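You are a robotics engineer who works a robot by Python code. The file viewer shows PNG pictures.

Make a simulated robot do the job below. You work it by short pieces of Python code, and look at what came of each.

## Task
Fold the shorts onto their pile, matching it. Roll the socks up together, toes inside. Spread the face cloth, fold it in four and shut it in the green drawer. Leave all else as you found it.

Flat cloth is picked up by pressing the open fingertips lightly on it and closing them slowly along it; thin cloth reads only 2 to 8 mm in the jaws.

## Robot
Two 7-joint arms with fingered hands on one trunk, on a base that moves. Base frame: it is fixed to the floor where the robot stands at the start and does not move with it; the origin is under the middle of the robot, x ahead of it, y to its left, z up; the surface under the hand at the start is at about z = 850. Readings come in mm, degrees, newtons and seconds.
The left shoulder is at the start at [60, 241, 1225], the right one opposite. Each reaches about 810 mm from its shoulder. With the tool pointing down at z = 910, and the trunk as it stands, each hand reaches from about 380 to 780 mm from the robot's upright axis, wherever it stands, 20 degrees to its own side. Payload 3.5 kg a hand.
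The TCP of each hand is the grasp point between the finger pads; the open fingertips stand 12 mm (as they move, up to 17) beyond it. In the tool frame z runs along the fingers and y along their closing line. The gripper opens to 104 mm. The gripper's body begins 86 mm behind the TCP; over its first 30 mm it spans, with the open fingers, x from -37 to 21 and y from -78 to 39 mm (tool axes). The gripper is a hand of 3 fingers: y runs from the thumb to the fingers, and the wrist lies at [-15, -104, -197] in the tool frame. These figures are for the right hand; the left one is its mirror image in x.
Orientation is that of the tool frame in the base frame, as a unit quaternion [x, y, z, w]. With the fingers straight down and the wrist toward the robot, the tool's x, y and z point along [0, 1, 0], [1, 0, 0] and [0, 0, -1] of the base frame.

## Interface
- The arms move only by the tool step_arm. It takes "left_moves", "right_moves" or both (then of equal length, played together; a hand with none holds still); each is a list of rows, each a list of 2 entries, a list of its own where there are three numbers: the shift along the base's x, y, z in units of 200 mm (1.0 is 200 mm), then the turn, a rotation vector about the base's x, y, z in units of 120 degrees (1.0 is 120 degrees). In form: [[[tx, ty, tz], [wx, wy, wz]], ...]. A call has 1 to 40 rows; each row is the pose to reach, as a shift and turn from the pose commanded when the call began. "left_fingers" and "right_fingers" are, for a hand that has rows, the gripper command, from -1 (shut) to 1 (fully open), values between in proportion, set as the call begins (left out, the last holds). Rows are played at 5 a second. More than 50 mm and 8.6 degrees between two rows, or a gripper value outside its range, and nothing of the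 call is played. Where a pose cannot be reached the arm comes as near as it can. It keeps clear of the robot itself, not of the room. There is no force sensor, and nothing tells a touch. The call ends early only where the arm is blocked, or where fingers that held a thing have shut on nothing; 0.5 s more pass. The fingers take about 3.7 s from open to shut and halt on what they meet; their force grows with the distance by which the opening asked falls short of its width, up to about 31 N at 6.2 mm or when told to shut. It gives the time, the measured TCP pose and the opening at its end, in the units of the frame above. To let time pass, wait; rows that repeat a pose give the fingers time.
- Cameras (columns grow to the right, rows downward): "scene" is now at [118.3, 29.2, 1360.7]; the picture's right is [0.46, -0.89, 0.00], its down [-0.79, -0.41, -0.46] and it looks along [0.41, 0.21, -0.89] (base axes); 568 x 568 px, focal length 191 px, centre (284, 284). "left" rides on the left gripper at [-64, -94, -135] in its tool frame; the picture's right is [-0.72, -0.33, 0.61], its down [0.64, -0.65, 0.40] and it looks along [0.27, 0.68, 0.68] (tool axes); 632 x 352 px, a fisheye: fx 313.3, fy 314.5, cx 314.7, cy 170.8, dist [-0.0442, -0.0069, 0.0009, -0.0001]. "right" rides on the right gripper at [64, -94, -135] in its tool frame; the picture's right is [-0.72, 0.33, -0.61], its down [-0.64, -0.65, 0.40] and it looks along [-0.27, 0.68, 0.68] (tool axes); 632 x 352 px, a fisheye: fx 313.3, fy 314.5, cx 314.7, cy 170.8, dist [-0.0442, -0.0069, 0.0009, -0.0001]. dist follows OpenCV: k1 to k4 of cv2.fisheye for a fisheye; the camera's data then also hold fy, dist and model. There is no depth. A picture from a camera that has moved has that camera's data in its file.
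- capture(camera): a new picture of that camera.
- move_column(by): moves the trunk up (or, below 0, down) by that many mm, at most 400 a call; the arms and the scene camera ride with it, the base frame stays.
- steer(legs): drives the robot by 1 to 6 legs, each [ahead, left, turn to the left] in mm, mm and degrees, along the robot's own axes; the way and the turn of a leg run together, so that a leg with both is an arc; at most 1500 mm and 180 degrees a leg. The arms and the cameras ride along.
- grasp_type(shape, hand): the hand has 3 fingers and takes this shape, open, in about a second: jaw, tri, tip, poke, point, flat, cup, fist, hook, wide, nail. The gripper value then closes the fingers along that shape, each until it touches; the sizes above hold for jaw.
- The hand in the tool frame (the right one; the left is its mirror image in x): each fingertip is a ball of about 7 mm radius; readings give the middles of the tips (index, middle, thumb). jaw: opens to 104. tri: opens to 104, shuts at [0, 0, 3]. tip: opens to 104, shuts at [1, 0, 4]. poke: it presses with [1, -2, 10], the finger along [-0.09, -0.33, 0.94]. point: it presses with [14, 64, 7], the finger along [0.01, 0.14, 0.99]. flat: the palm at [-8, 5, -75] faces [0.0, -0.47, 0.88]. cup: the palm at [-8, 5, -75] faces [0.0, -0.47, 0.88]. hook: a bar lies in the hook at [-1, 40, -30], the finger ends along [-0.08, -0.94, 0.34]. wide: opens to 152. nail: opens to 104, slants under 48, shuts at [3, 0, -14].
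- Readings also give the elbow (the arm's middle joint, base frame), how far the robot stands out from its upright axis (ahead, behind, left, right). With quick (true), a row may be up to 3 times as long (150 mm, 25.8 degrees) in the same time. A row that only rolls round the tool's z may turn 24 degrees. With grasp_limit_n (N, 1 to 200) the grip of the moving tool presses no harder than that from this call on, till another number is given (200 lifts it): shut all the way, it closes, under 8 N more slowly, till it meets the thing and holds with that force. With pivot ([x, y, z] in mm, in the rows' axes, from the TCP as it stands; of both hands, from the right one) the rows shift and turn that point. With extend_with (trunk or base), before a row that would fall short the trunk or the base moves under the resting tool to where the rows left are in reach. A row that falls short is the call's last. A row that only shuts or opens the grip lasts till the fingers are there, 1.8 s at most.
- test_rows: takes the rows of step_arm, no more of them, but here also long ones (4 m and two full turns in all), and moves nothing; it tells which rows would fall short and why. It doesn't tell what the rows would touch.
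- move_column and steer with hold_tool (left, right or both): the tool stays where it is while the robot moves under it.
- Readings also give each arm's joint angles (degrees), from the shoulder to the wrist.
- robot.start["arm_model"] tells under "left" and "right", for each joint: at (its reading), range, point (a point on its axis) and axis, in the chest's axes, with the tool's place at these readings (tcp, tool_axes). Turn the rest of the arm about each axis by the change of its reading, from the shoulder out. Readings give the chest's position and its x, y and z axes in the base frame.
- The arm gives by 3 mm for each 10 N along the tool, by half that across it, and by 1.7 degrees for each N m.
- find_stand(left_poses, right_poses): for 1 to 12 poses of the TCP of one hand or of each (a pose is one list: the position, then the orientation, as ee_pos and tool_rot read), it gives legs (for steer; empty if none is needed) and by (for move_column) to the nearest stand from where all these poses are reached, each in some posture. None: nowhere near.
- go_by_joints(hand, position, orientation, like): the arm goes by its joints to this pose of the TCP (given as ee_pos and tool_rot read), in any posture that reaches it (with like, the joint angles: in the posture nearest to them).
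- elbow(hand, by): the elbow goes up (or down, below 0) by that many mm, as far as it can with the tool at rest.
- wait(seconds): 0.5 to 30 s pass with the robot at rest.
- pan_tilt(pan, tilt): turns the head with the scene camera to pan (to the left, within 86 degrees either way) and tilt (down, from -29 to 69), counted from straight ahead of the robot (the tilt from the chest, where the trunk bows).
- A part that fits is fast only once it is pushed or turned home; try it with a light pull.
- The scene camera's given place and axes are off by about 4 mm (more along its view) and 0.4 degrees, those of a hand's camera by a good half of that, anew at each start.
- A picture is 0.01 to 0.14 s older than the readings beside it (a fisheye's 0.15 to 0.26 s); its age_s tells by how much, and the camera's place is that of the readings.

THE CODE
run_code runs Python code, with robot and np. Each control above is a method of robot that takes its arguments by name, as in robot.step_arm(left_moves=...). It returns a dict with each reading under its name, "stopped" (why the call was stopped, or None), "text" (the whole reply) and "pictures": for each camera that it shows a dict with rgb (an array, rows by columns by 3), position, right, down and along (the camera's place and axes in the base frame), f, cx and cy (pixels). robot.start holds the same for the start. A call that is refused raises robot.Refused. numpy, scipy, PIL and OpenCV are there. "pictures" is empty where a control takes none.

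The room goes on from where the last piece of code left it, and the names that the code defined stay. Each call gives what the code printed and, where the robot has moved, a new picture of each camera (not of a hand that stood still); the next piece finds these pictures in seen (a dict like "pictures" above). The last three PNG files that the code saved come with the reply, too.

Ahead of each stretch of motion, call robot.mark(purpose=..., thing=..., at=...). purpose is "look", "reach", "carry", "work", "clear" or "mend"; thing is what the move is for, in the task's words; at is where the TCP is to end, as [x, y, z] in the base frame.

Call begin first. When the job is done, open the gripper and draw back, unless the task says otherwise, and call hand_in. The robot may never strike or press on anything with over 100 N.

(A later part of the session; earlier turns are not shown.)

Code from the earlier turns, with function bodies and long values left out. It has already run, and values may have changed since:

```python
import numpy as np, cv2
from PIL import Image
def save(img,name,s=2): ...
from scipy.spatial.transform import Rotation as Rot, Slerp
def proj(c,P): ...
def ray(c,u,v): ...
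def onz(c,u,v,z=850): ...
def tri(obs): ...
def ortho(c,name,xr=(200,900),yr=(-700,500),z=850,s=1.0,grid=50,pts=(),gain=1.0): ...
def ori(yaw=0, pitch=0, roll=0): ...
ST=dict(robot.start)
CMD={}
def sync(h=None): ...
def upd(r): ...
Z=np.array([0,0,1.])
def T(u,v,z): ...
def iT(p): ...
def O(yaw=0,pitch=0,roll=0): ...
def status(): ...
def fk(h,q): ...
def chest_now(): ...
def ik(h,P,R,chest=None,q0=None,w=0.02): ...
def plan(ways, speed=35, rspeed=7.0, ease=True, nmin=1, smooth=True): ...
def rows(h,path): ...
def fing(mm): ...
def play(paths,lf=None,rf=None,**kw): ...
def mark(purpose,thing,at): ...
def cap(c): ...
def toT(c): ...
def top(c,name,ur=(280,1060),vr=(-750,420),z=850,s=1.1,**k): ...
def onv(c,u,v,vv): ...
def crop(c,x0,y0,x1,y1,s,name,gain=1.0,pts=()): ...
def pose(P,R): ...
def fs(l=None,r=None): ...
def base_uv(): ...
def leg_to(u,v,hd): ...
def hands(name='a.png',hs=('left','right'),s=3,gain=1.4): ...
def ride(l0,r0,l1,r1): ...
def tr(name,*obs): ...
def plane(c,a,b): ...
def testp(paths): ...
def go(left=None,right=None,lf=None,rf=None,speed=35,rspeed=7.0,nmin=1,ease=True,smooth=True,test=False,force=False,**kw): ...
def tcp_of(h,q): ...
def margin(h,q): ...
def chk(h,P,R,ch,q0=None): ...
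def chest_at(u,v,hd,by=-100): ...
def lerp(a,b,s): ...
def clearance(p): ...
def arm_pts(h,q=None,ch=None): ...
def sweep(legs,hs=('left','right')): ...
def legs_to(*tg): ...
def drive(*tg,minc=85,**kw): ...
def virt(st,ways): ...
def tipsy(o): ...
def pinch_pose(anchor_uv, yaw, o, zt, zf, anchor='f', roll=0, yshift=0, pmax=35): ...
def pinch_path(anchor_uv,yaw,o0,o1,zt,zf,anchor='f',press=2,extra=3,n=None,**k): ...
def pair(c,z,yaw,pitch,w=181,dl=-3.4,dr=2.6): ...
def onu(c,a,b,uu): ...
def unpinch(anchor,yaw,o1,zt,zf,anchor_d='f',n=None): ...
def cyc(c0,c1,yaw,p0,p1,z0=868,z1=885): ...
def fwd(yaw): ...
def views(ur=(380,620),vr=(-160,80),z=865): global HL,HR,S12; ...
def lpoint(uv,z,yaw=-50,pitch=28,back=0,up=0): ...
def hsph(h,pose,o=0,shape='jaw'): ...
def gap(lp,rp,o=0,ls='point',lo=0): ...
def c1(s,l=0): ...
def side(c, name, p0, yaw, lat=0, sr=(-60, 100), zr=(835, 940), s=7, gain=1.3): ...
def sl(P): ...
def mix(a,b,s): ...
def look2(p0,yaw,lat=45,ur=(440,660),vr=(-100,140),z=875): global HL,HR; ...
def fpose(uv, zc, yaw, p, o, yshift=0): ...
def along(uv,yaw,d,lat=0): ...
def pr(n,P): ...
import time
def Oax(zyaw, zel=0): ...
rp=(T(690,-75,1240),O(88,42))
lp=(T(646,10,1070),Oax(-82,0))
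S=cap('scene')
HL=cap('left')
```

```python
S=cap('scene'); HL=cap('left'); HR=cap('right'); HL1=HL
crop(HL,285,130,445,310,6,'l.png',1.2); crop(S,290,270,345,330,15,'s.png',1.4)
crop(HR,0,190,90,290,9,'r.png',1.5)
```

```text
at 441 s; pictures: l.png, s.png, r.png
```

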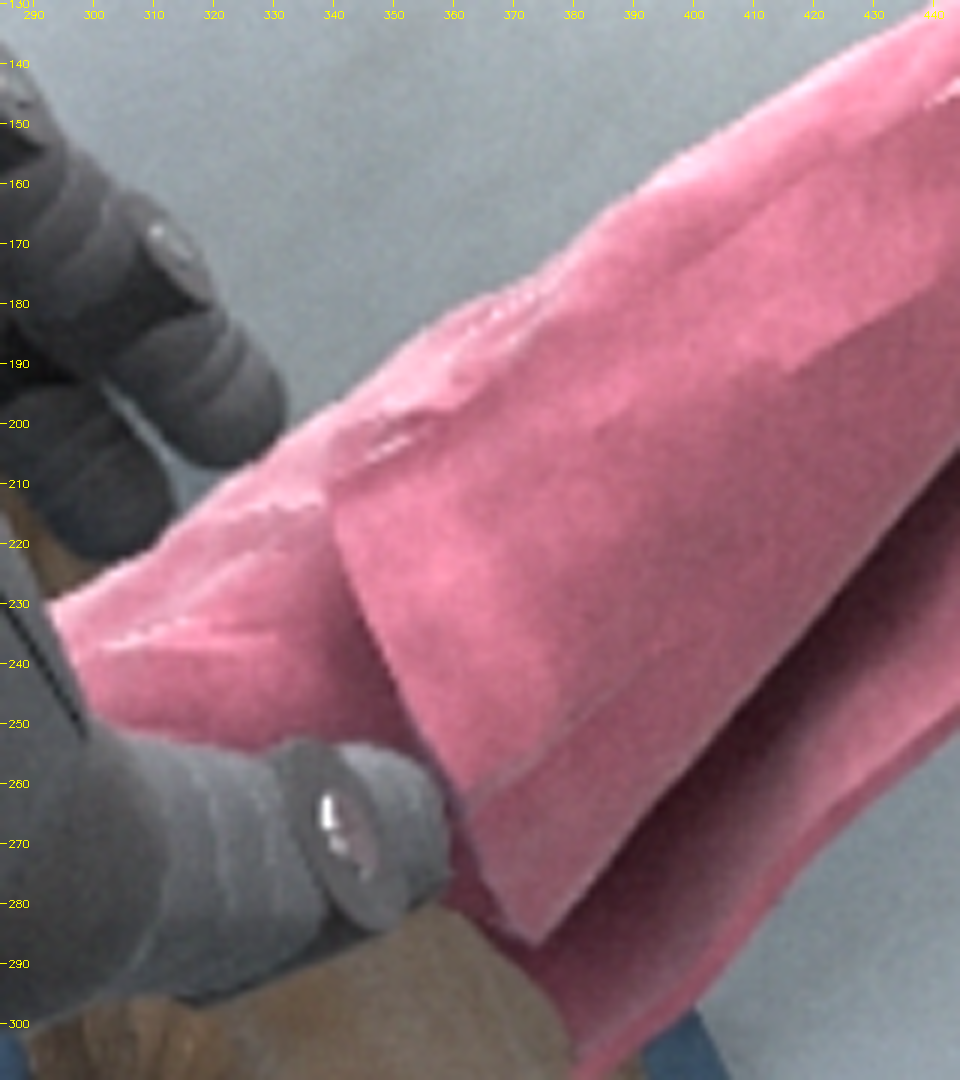

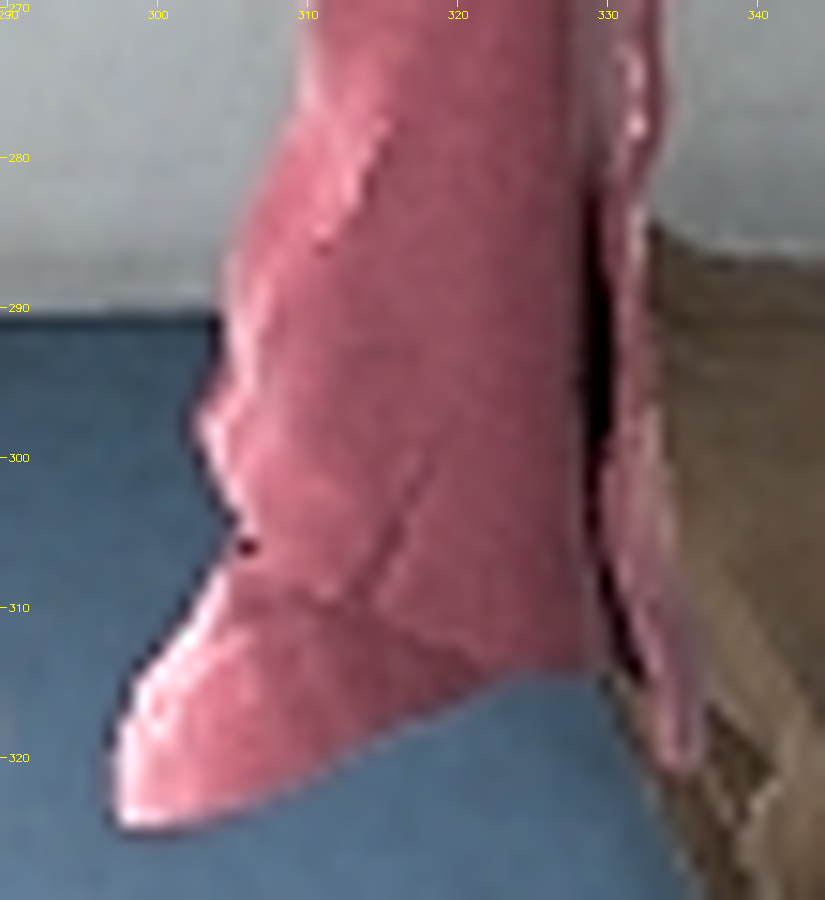

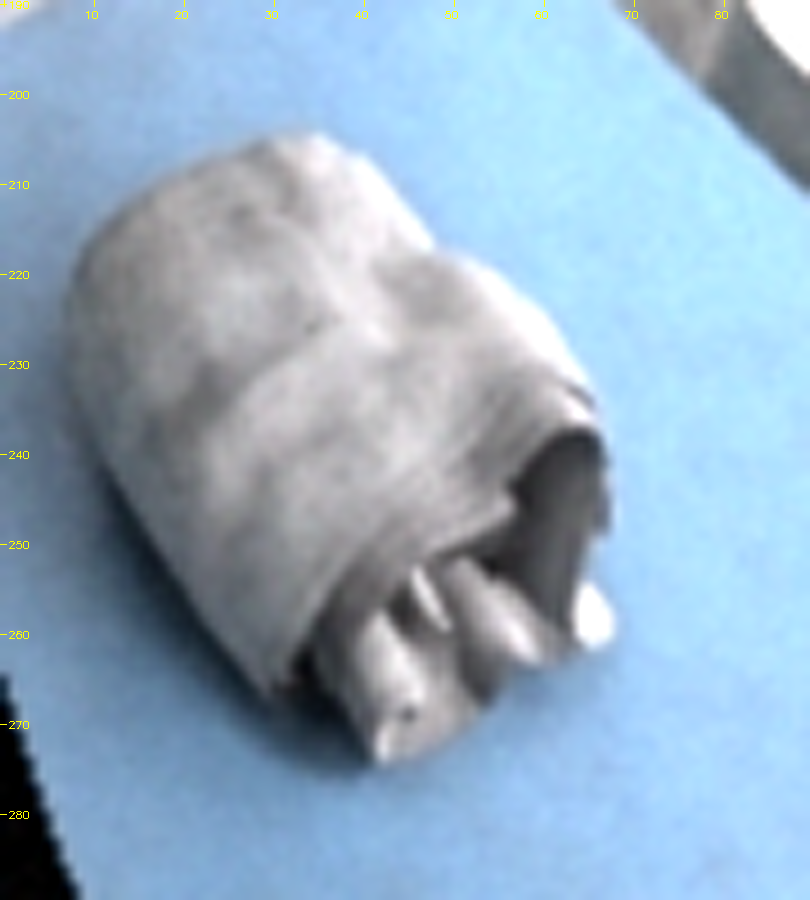

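```python
for n,a,b in [('D',(338.5,210),(305,308.5)),('hem bump',(356,198),(302.7,298)),('crease low',(362,264),(313.5,310)),('crease up',(397,235),(318.5,299)),('fold',(373,287),(328,314)),('lobe low',(293,230),(298,317)),('hem up',(416,191),(311,286))]:
    P,e=tri([(HL,*a),(S,*b)]); print(n,np.round(iT(P)),np.round(e,1), round(np.linalg.norm(P-CMD['right'][0])))
for z in (1240,1150,1100,1070,1053): print(z,np.round(proj(HL,T(660,-75,z))),np.round(proj(HL,T(680,-75,z))),np.round(proj(HL,T(660,-55,z))))
print(np.round(proj(S,CMD['left'][0]+CMD['left'][1].apply([0,-24,3]))),np.round(proj(S,CMD['left'][0]+CMD['left'][1].apply([-6,23,4]))))
```

```text
D [ 689.  -45. 1050.] [18.2 18.2] 192
hem bump [ 694.  -42. 1073.] [8.9 8.9] 170
crease low [ 667.  -73. 1045.] [3.2 3.2] 196
crease up [ 675.  -84. 1079.] [4.9 4.9] 162
fold [ 667. -115. 1029.] [2.9 2.9] 216
lobe low [ 692.  -30. 1014.] [16.2 16.2] 231
hem up [ 682.  -62. 1115.] [3.7 3.7] 125
1240 [546. 117.] [530. 106.] [542. 101.]
1150 [470. 193.] [456. 177.] [462. 180.]
1100 [420. 235.] [409. 217.] [409. 225.]
1070 [390. 258.] [381. 240.] [377. 250.]
1053 [373. 270.] [365. 252.] [359. 263.]
[286. 315.] [283. 301.]
at 441 s; pictures: none, as the robot has not moved
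```

```python
for b in [(302.7,298),(303.5,300),(305,303),(306,306),(304,294)]:
    P,e=tri([(HL,338.5,210),(S,*b)]); print(b,np.round(iT(P)),np.round(e,1), round(np.linalg.norm(P-CMD['right'][0])))
d=ray(HL,338.5,210)
for t in range(200,320,15):
    P=HL['position']+t*d; print(np.round(iT(P)),np.round(proj(S,P),1), round(np.linalg.norm(P-CMD['right'][0])))
crop(S,280,280,335,330,15,'s.png',1.4)
```

```text
(302.7, 298) [ 707.  -47. 1056.] [3.5 3.5] 187
(303.5, 300) [ 705.  -48. 1054.] [6.5 6.5] 188
(305, 303) [ 702.  -50. 1051.] [11.3 11.3] 191
(306, 306) [ 697.  -50. 1049.] [15.7 15.7] 193
(304, 294) [ 719.  -54. 1056.] [1.2 1.2] 188
[ 669.   -5. 1076.] [288.6 300.7] 180
[ 679.  -16. 1071.] [292.1 299.4] 179
[ 689.  -26. 1067.] [295.5 298.1] 180
[ 699.  -36. 1063.] [298.7 296.9] 182
[ 710.  -46. 1058.] [301.8 295.7] 185
[ 720.  -56. 1054.] [304.8 294.6] 189
[ 730.  -67. 1050.] [307.7 293.5] 194
[ 740.  -77. 1046.] [310.4 292.5] 201
at 441 s; pictures: s.png
```

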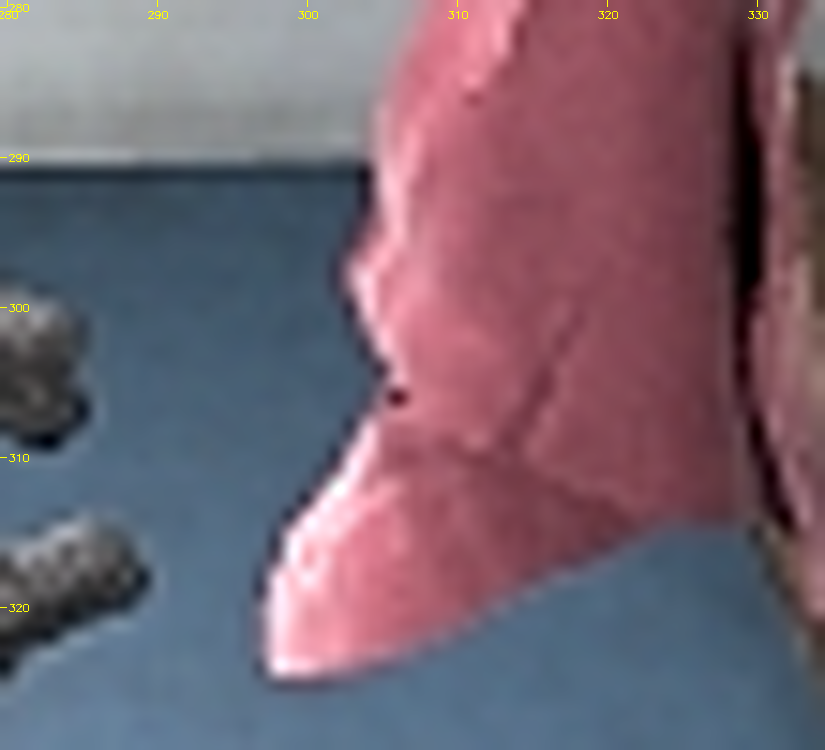

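```python
rw=[(T(790,-55,1215),O(88,38)),(T(800,-50,1160),O(88,34)),(T(690,-50,1030),O(88,24)),(T(590,-50,925),O(88,15)),(T(545,-50,885),O(88,10))]
l1=(T(690,130,985),O(-65,12)); lw=[mix(CMD['left'],(T(680,130,1040),O(-50,10,-20)),s) for s in (.45,.7,1)]+[l1,l1]
print([round(gap(a,b,0,'jaw',40)) for a,b in zip(lw,rw)])
go(left=lw,right=rw,test=True)
```

```text
[177, 155, 122, 143, 172]
23 rows; right hand would fall short: row 5, 6, 7, 8, 9, 10, 11, 12 (row 5: the arm is stretched; short by 9.0 mm and 0.0 degrees; another posture of the arm reaches the last pose; with extend_with the robot looks for a place from which the rows are in reach)
at 441 s; pictures: scene
```

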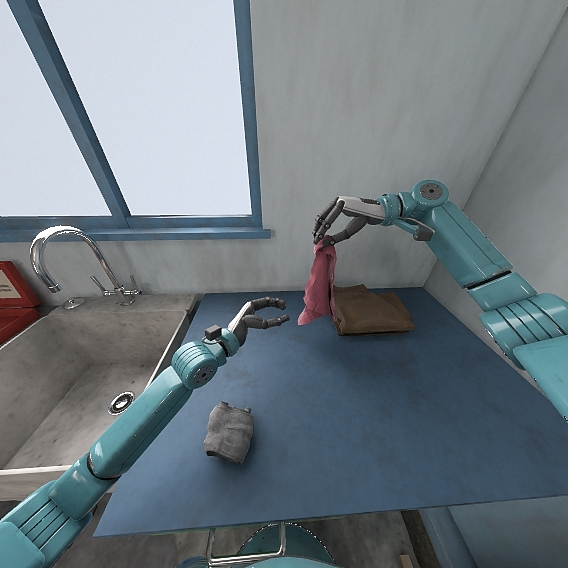

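```python
rw=[(T(718,-62,1210),O(88,38)),(T(722,-58,1160),O(88,34)),(T(620,-58,1030),O(88,24)),(T(520,-58,925),O(88,15)),(T(478,-58,888),O(88,10))]
l1=(T(625,105,985),O(-65,12)); lw=[mix(CMD['left'],(T(635,130,1040),O(-50,10,-20)),s) for s in (.45,.7,1)]+[l1,l1]
print([round(gap(a,b,0,'jaw',40)) for a,b in zip(lw,rw)])
mark('work','face cloth (lay it out)',rw[-1][0])
go(left=lw,right=rw,lf=44,speed=[16,16,24,24,18],rspeed=8)
status(); print(ST['right_fingertips'])
S=cap('scene'); HL=cap('left')
top(HL,'l.png',ur=(440,820),vr=(-200,120),s=2.8,z=856,gain=1.2,grid=20)
top(S,'s.png',ur=(440,820),vr=(-200,120),s=2.8,z=856,gain=1.4,grid=20)
```

```text
[163, 144, 133, 133, 161]
t 448.1 stopped None base [129.7, 47.0, 8.2] uv [135.  30.] chest [ 174.   28. 1228.] pitch 6.3 travel [-322.0, 432.0] out [530.0, 240.0, 500.0, 530.0]
  left uvz [625.  105.2 984.5] cmd [625. 105. 985.] ypr [-65.   11.8  -0.1] open 42.2 q [80, 46, -82, 107, 84, -41, -8] elb [ 413.  467. 1164.]
  right uvz [478.2 -58.8 887.5] cmd [478. -58. 888.] ypr [88. 10. -0.] open 0.0 q [51, 53, -70, 121, 82, -46, -34] elb [ 346. -436. 1087.]
[[5.9, 6.3, 4.5], [-6.6, 4.4, 3.6], [3.4, -11.2, 3.1]]
at 448 s; pictures: scene, right, left, l.png, s.png
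```

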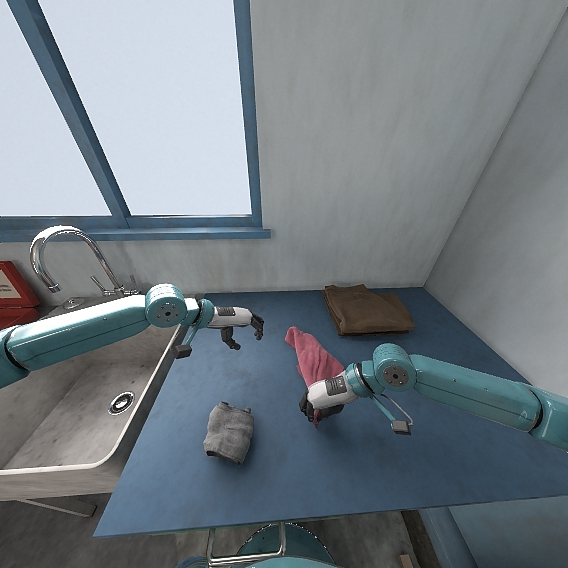

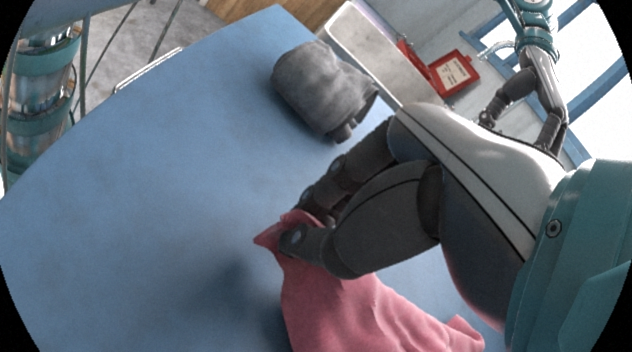

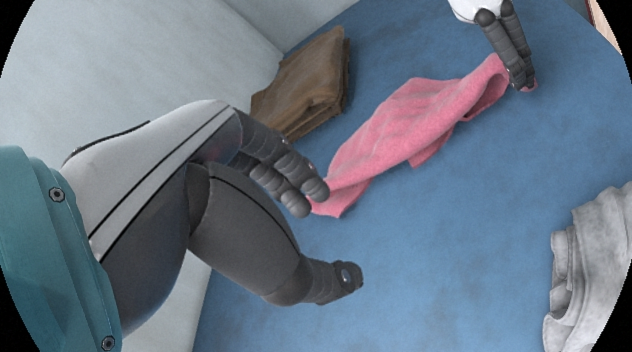

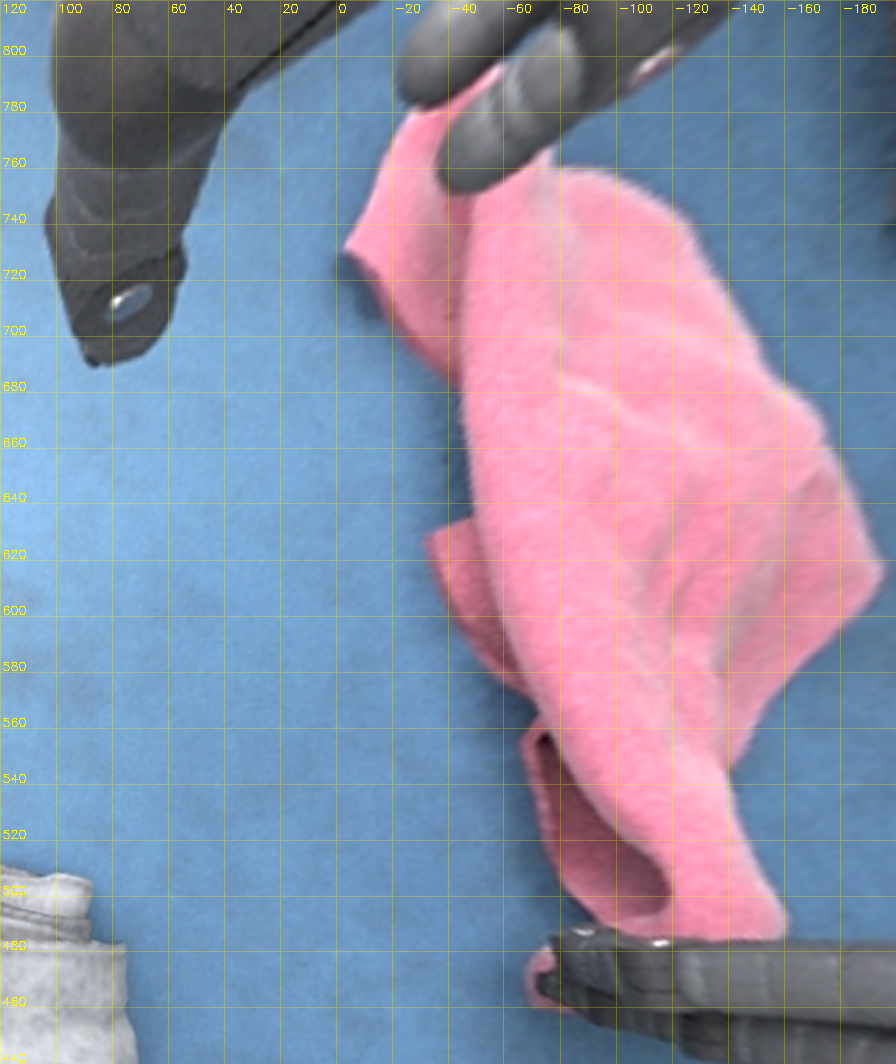

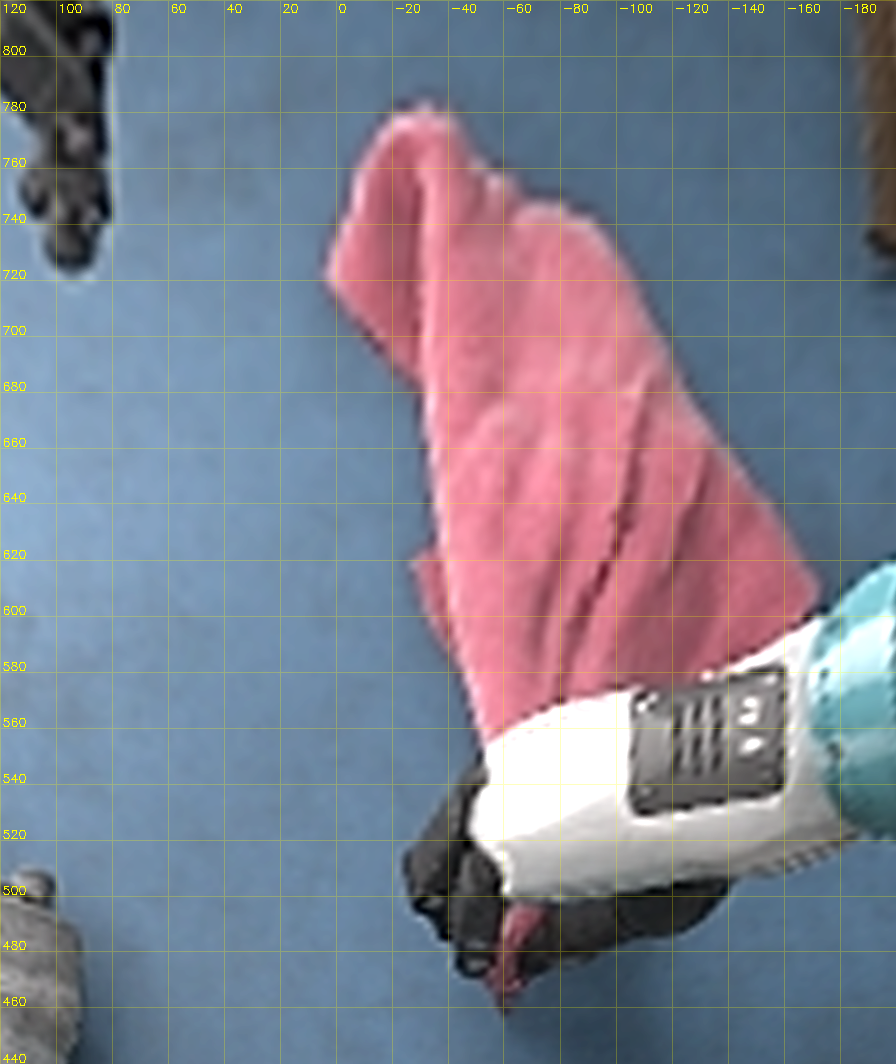

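```python
crop(HL,320,40,550,230,5.5,'l.png',1.1); HL2=HL
print(np.round(proj(HL,T(625,-32,856))),np.round(proj(S,T(625,-32,856))))
crop(S,275,315,360,400,11,'s.png',1.5)
```

```text
[416. 167.] [297. 364.]
at 448 s; pictures: l.png, s.png
```

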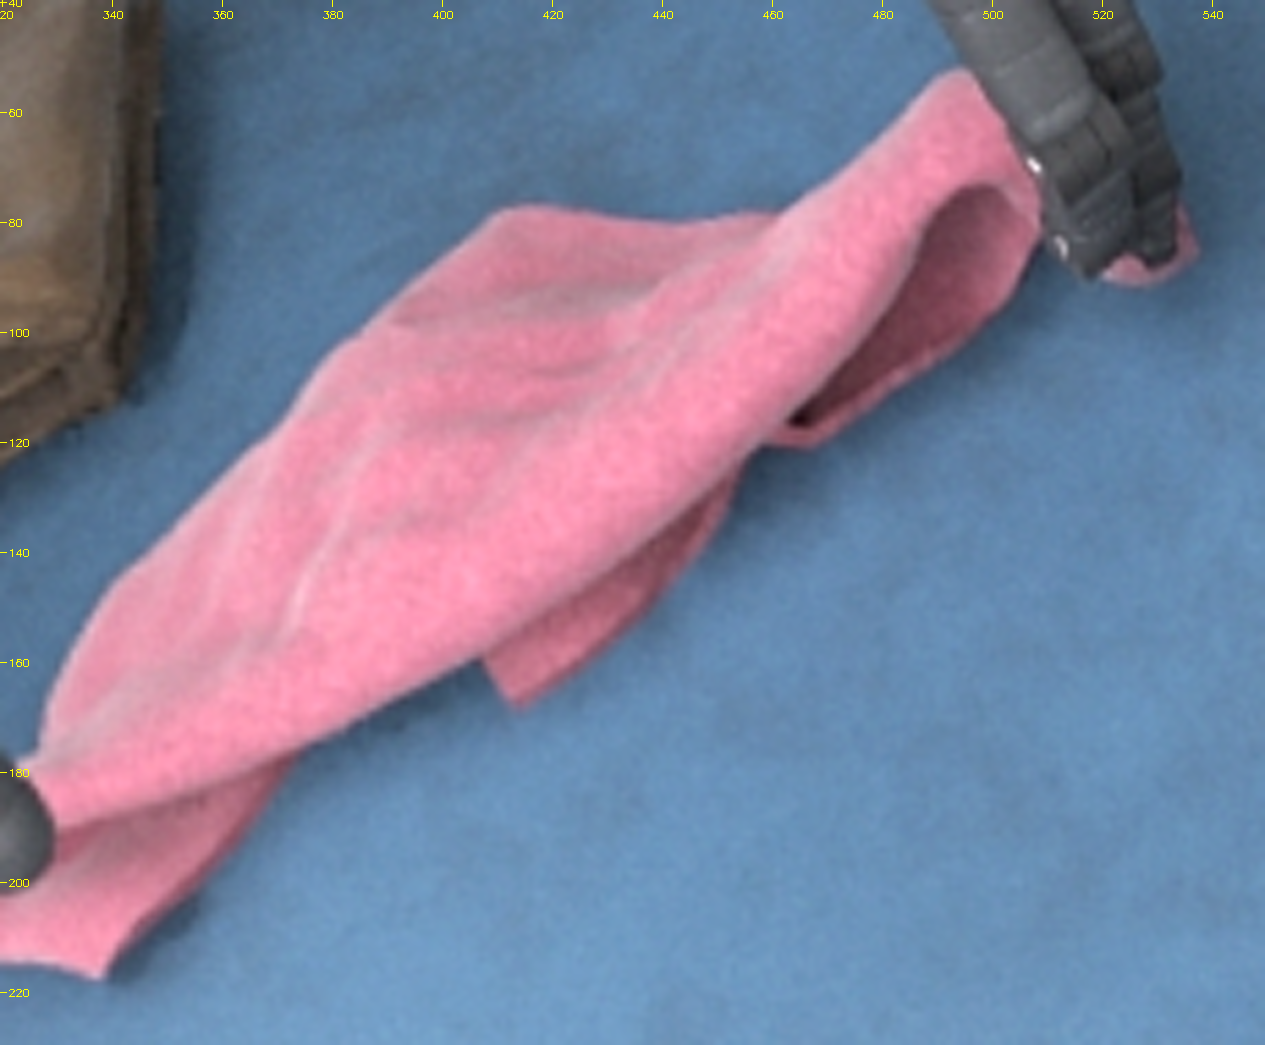

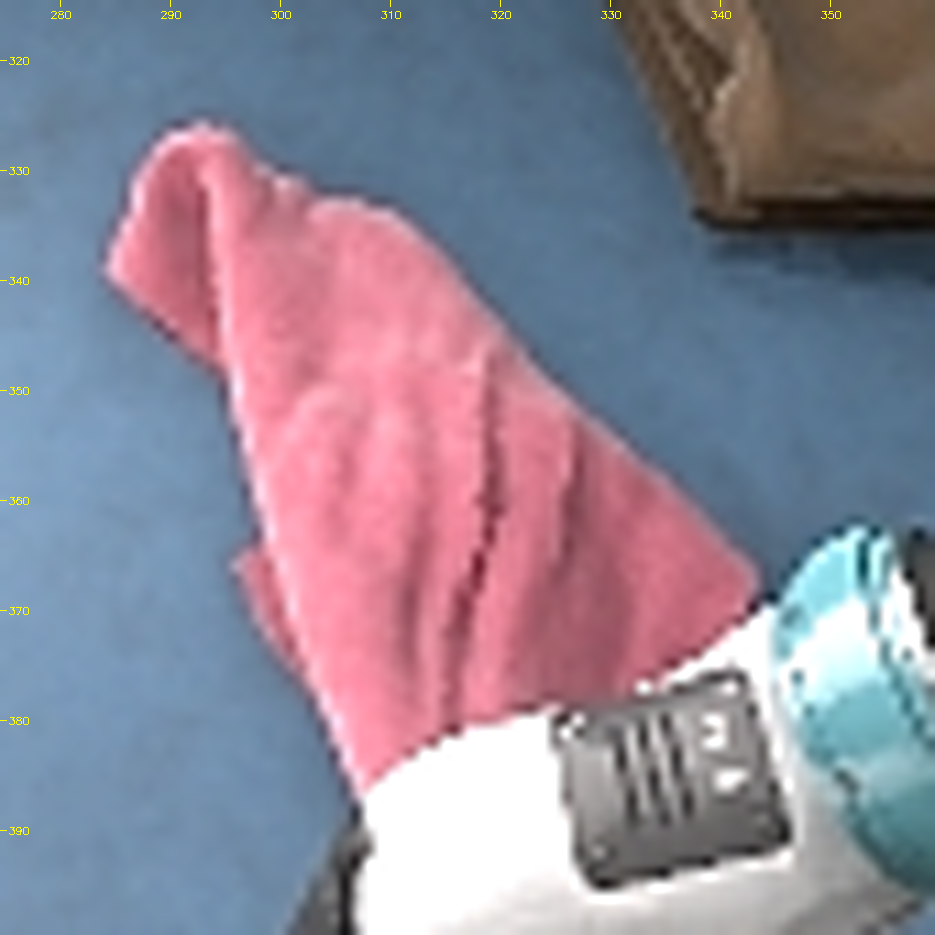

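```python
P,e=tri([(HL,414,168.5),(S,295.8,366)]); pr('D',P); print(e); pr('D on z',onz(HL,414,168.5,854))
D=(628,-35); y=-85
t0=along(D,-100,7)
g=pinch_pose(t0,y,40,852,874,anchor='t'); t1=along(t0,72,46)
g1=pinch_pose(t1,y,40,852,874,anchor='t')
print(round(gap(g,CMD['right'],0,'jaw',40)))
mark('reach','face cloth (second corner)',g[0])
go(left=[(g[0]+45*Z-10*fwd(y),g[1]),(g[0]+10*Z,g[1])],lf=40,speed=[28,14])
status()
HL=cap('left'); crop(HL,260,130,460,330,5,'l.png',1.1)
print(np.round(proj(HL,T(*t0,854))))
```

```text
D [623. -28. 857.]
[np.float64(4.265668778371686), np.float64(4.265668778371694)]
D on z [628. -33. 854.]
84
t 450.7 stopped None base [129.7, 47.0, 8.2] uv [135.  30.] chest [ 174.   28. 1228.] pitch 6.3 travel [-322.0, 432.0] out [550.0, 240.0, 360.0, 530.0]
  left uvz [629.  -65.5 883.6] cmd [628.8 -65.4 883.4] ypr [-85.2  25.1   0.1] open 40.3 q [61, 14, -73, 70, 106, -38, -60] elb [ 442.  317. 1060.]
  right uvz [478.1 -58.8 887.6] cmd [478. -58. 888.] ypr [88. 10. -0.] open 0.0 q [51, 53, -70, 121, 82, -46, -34] elb [ 346. -436. 1087.]
[365. 286.]
at 451 s; pictures: scene, left, l.png
```

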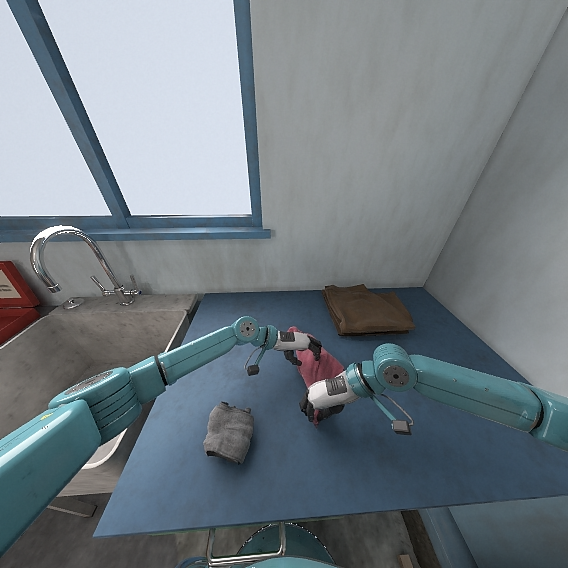

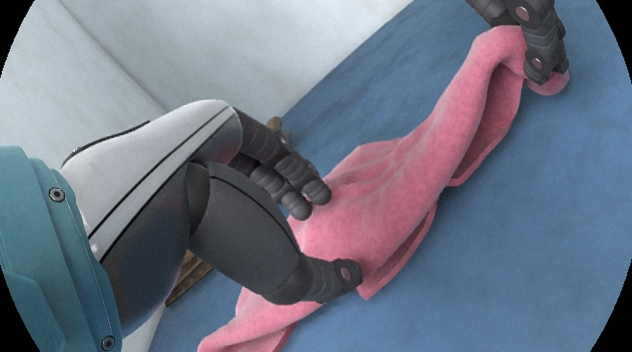

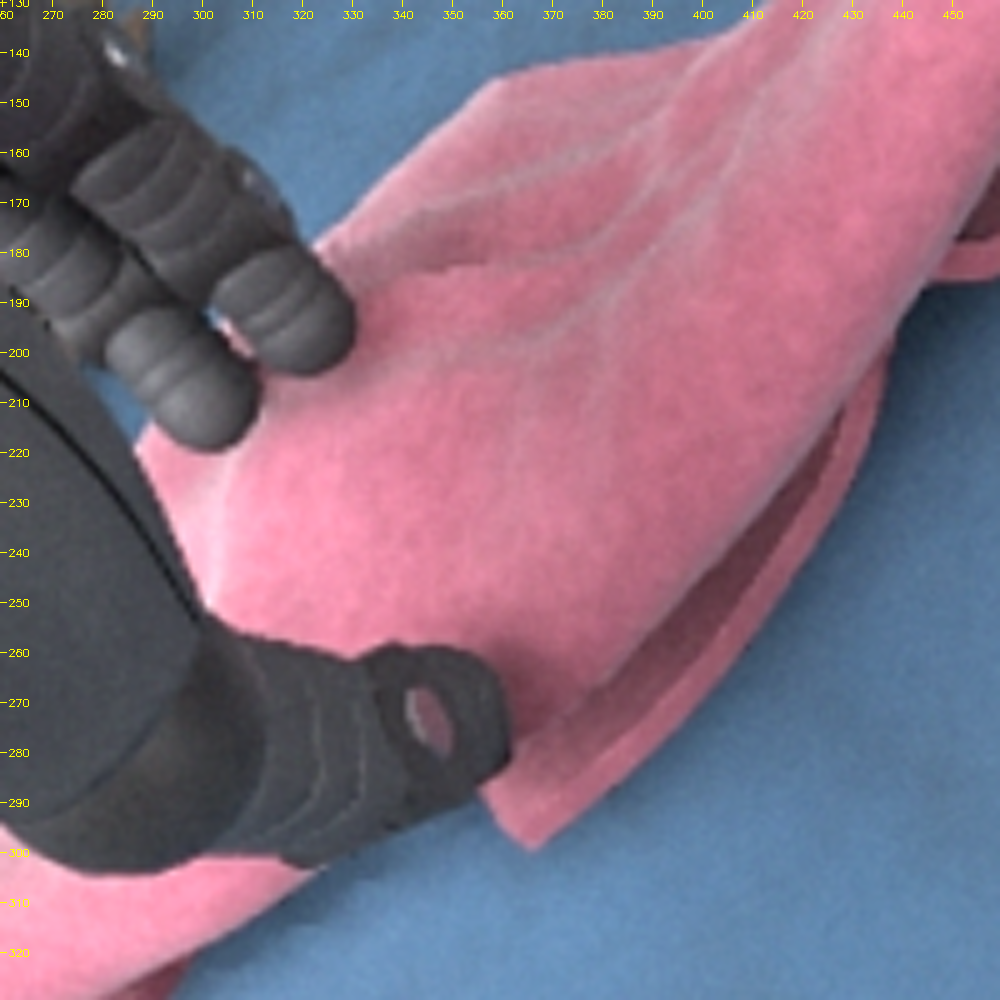

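```python
P,e=tri([(HL,366,300),(HL2,414,168.5)]); pr('D',P); print(e); Dp=iT(P)
t0=along(Dp[:2],-100,6); t1=along(t0,72,46)
g=pinch_pose(t0,y,40,851.5,874,anchor='t'); g1=pinch_pose(t1,y,40,851.5,874,anchor='t')
print(np.round(iT(g[0])))
mark('work','face cloth (draw the corner out)',g1[0])
go(left=[g],speed=6); go(left=[g1],speed=9)
status()
HL=cap('left'); crop(HL,260,130,460,330,5,'l.png',1.1)
top(HL,'b.png',ur=(540,760),vr=(-140,60),s=4,z=855,gain=1.1,grid=20)
```

```text
D [630. -36. 850.]
[np.float64(0.5028036426375746), np.float64(0.5028036426374047)]
[631. -66. 873.]
t 453.7 stopped None base [129.7, 47.0, 8.2] uv [135.  30.] chest [ 174.   28. 1228.] pitch 6.3 travel [-322.0, 432.0] out [560.0, 240.0, 380.0, 530.0]
  left uvz [644.2 -24.7 877.1] cmd [645.5 -22.  873.1] ypr [-85.1  26.3  -0.2] open 40.6 q [59, 18, -69, 68, 112, -43, -69] elb [ 435.  336. 1056.]
  right uvz [478.  -58.7 887.6] cmd [478. -58. 888.] ypr [88.1 10.  -0. ] open 0.0 q [51, 53, -70, 121, 83, -46, -34] elb [ 346. -436. 1087.]
at 454 s; pictures: scene, left, l.png, b.png
```

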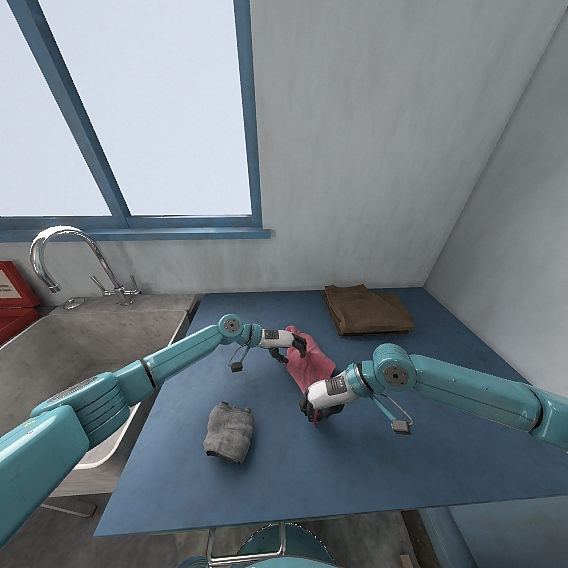

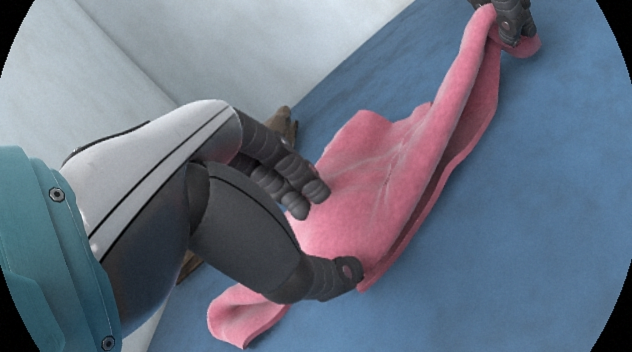

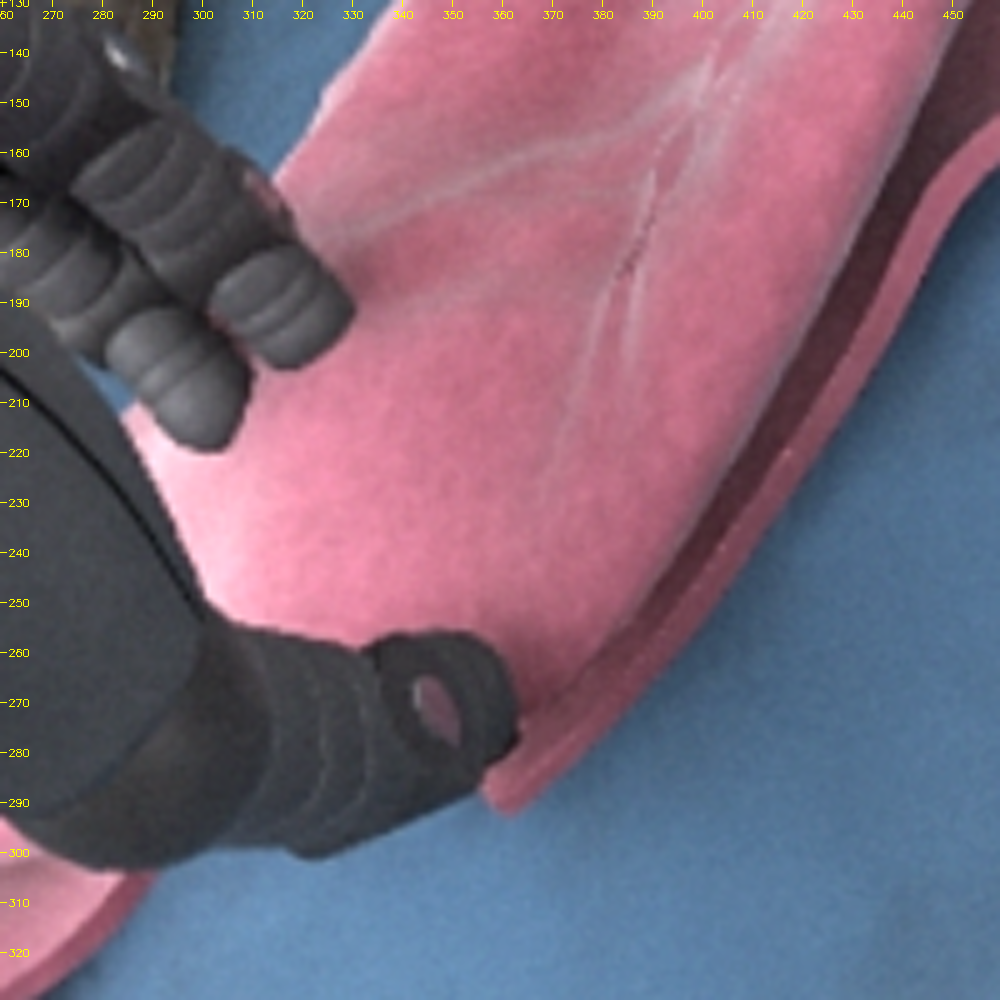

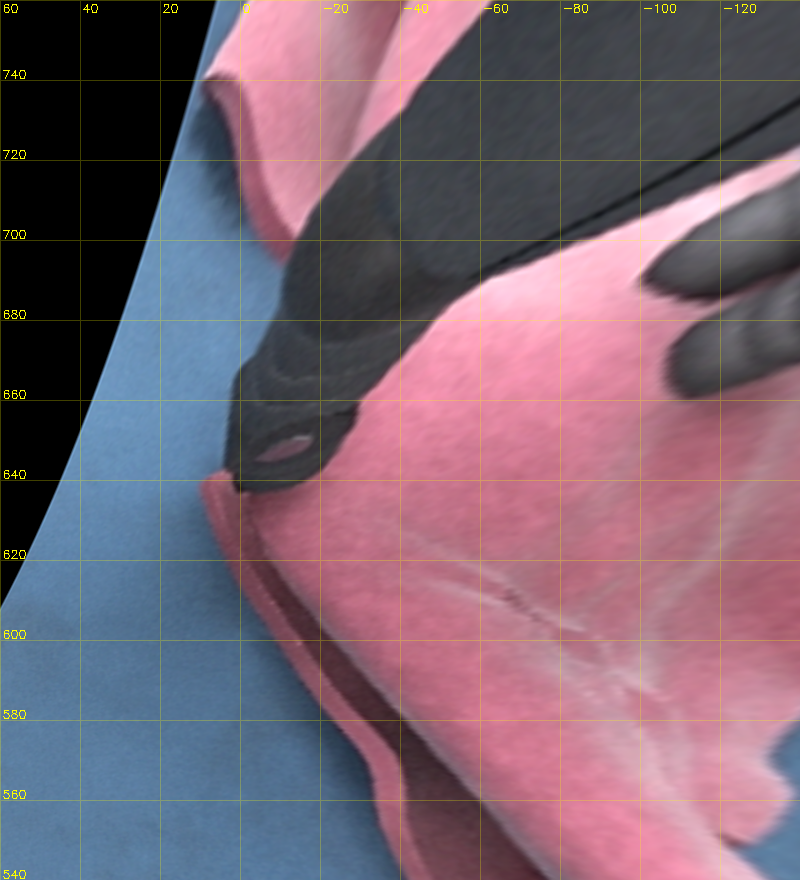

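```python
P,R=CMD['left']
mark('mend','face cloth (second corner)',P+16*Z-9*fwd(y))
go(left=[(P+12*Z,R),(P+17*Z-9*fwd(y),R)],speed=8)
status()
HL=cap('left'); S=cap('scene'); crop(HL,260,130,460,330,5,'l.png',1.1)
top(HL,'b.png',ur=(540,760),vr=(-140,60),s=4,z=855,gain=1.1,grid=20)
top(S,'s.png',ur=(440,820),vr=(-200,120),s=2.8,z=856,gain=1.4,grid=20)
```

```text
t 455.0 stopped None base [129.7, 47.0, 8.2] uv [135.  30.] chest [ 174.   28. 1228.] pitch 6.3 travel [-322.0, 432.0] out [560.0, 240.0, 390.0, 530.0]
  left uvz [645.4 -13.4 890.3] cmd [644.7 -13.  890.1] ypr [-85.1  26.   -0. ] open 39.7 q [60, 20, -69, 71, 111, -44, -67] elb [ 435.  348. 1062.]
  right uvz [477.9 -58.8 887.7] cmd [478. -58. 888.] ypr [88. 10. -0.] open 0.0 q [51, 53, -70, 121, 82, -46, -34] elb [ 346. -436. 1087.]
at 455 s; pictures: scene, left, l.png, b.png, s.png
```

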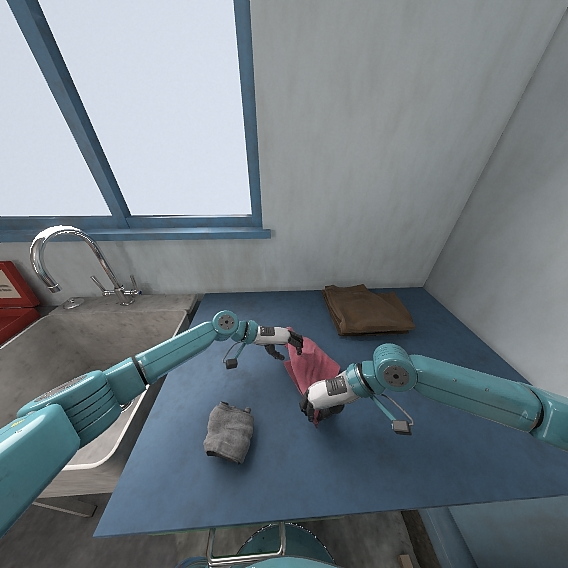

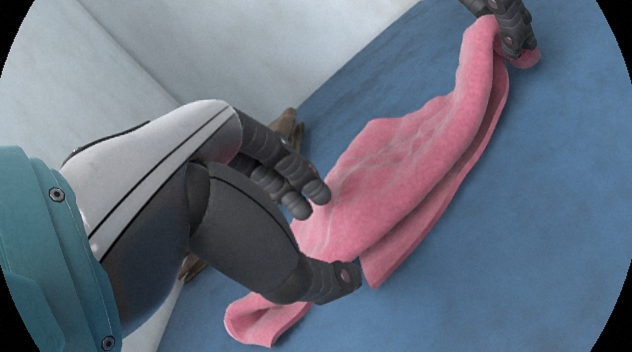

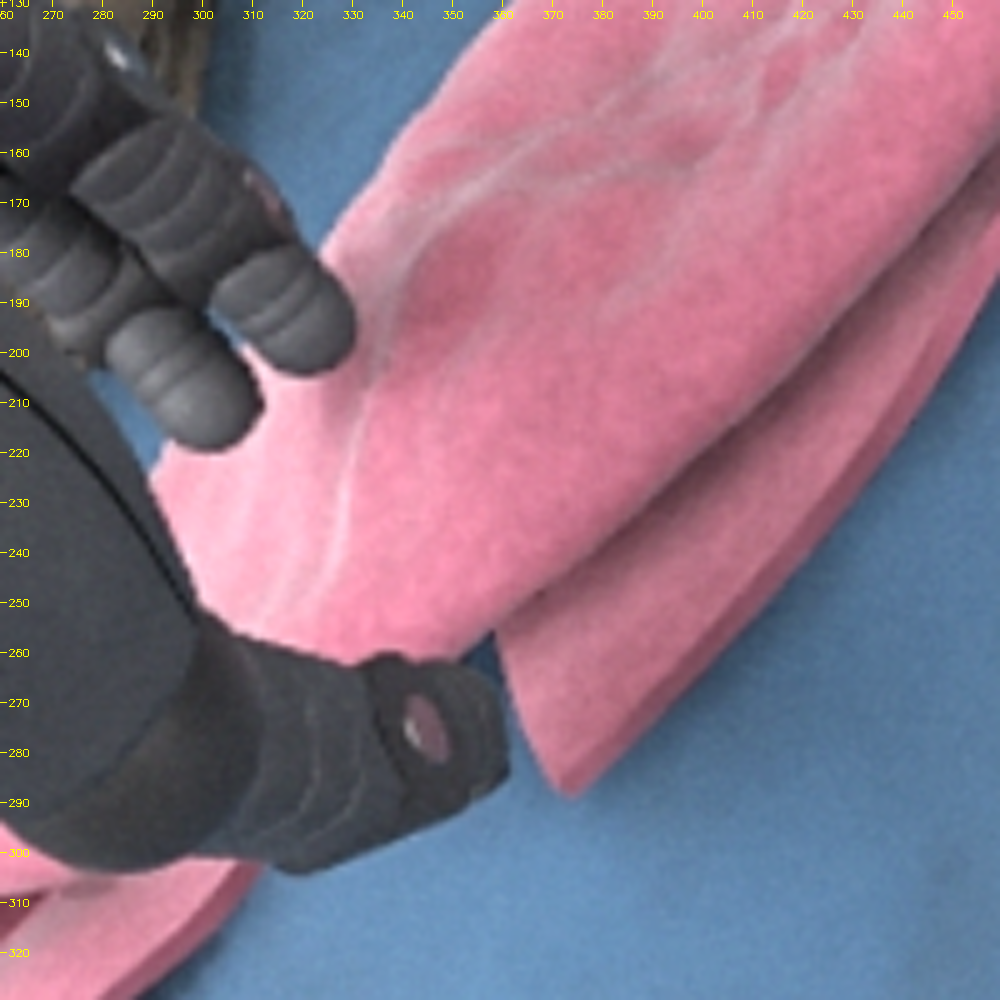

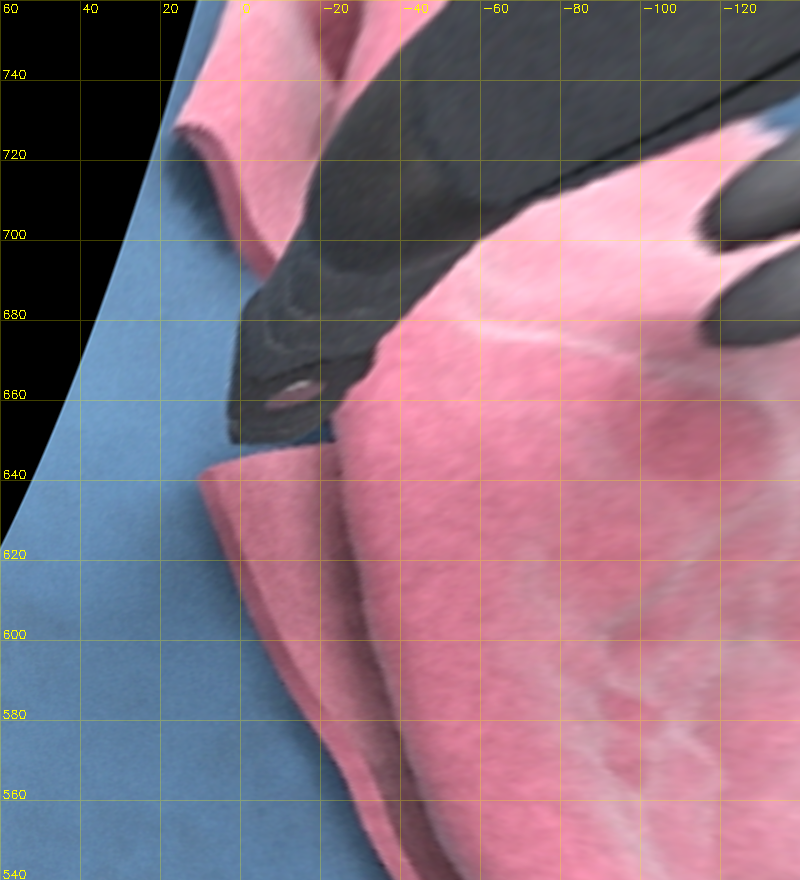

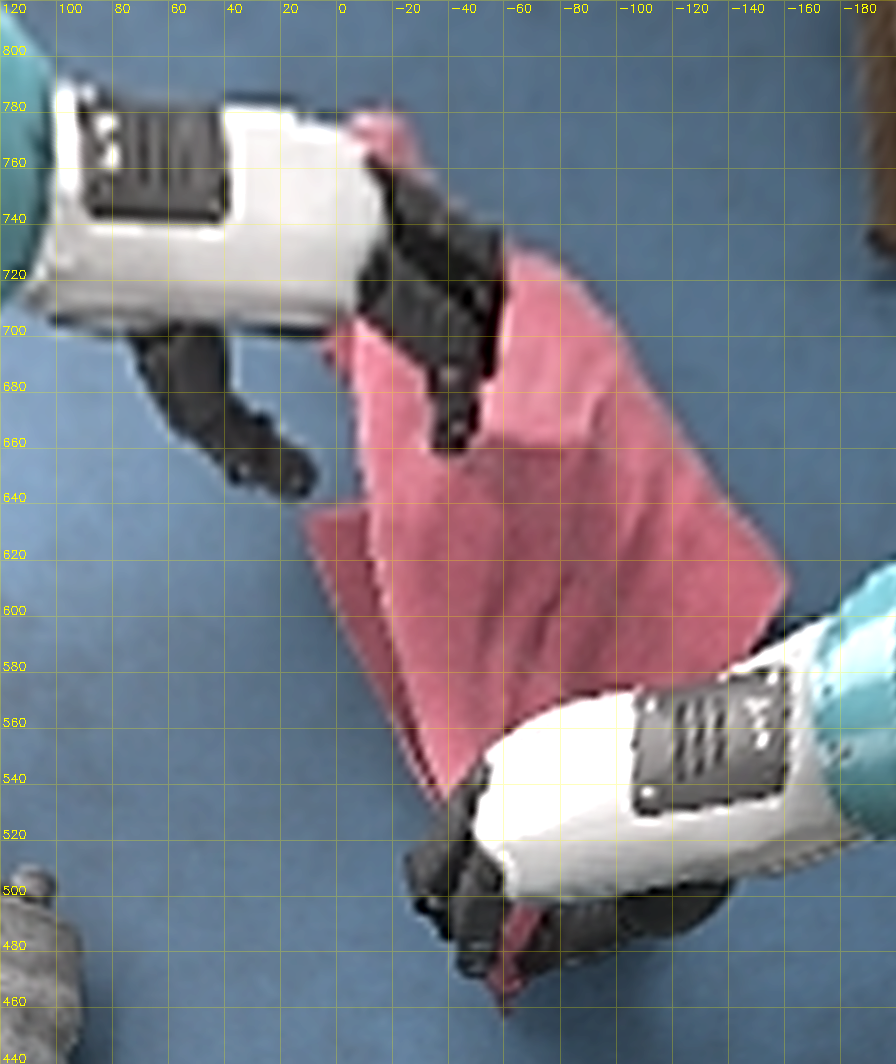

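```python
P,e=tri([(HL,374,289),(S,*proj(S,T(636,12,856)))]); pr('D',P); print(e)
t0=(634,3); t1=(620,48); y=-88
g=pinch_pose(t0,y,40,851,872,anchor='t'); g1=pinch_pose(t1,-82,40,851,872,anchor='t')
print(round(gap(g1,CMD['right'],0,'jaw',40)))
mark('work','face cloth (draw the corner out)',g1[0])
go(left=[(g[0]+12*Z,g[1]),g],speed=7); go(left=[g1],speed=9)
status()
HL=cap('left'); crop(HL,260,130,460,330,5,'l.png',1.1)
top(HL,'b.png',ur=(540,760),vr=(-120,80),s=4,z=855,gain=1.1,grid=20)
S=cap('scene'); top(S,'s.png',ur=(440,820),vr=(-200,120),s=2.8,z=856,gain=1.4,grid=20)
```

```text
D [638.  12. 856.]
[np.float64(1.8104021246470905), np.float64(1.810402124647158)]
113
t 458.1 stopped None base [129.7, 47.0, 8.2] uv [135.  30.] chest [ 174.   28. 1228.] pitch 6.3 travel [-322.0, 432.0] out [540.0, 240.0, 430.0, 530.0]
  left uvz [623.3  22.4 874.8] cmd [623.3  24.3 871.9] ypr [-82.2  24.4  -0.3] open 39.4 q [58, 28, -72, 81, 109, -38, -62] elb [ 415.  390. 1060.]
  right uvz [477.9 -58.8 887.6] cmd [478. -58. 888.] ypr [88. 10. -0.] open 0.0 q [51, 53, -70, 121, 82, -46, -34] elb [ 346. -436. 1087.]
at 458 s; pictures: scene, left, l.png, b.png, s.png
```

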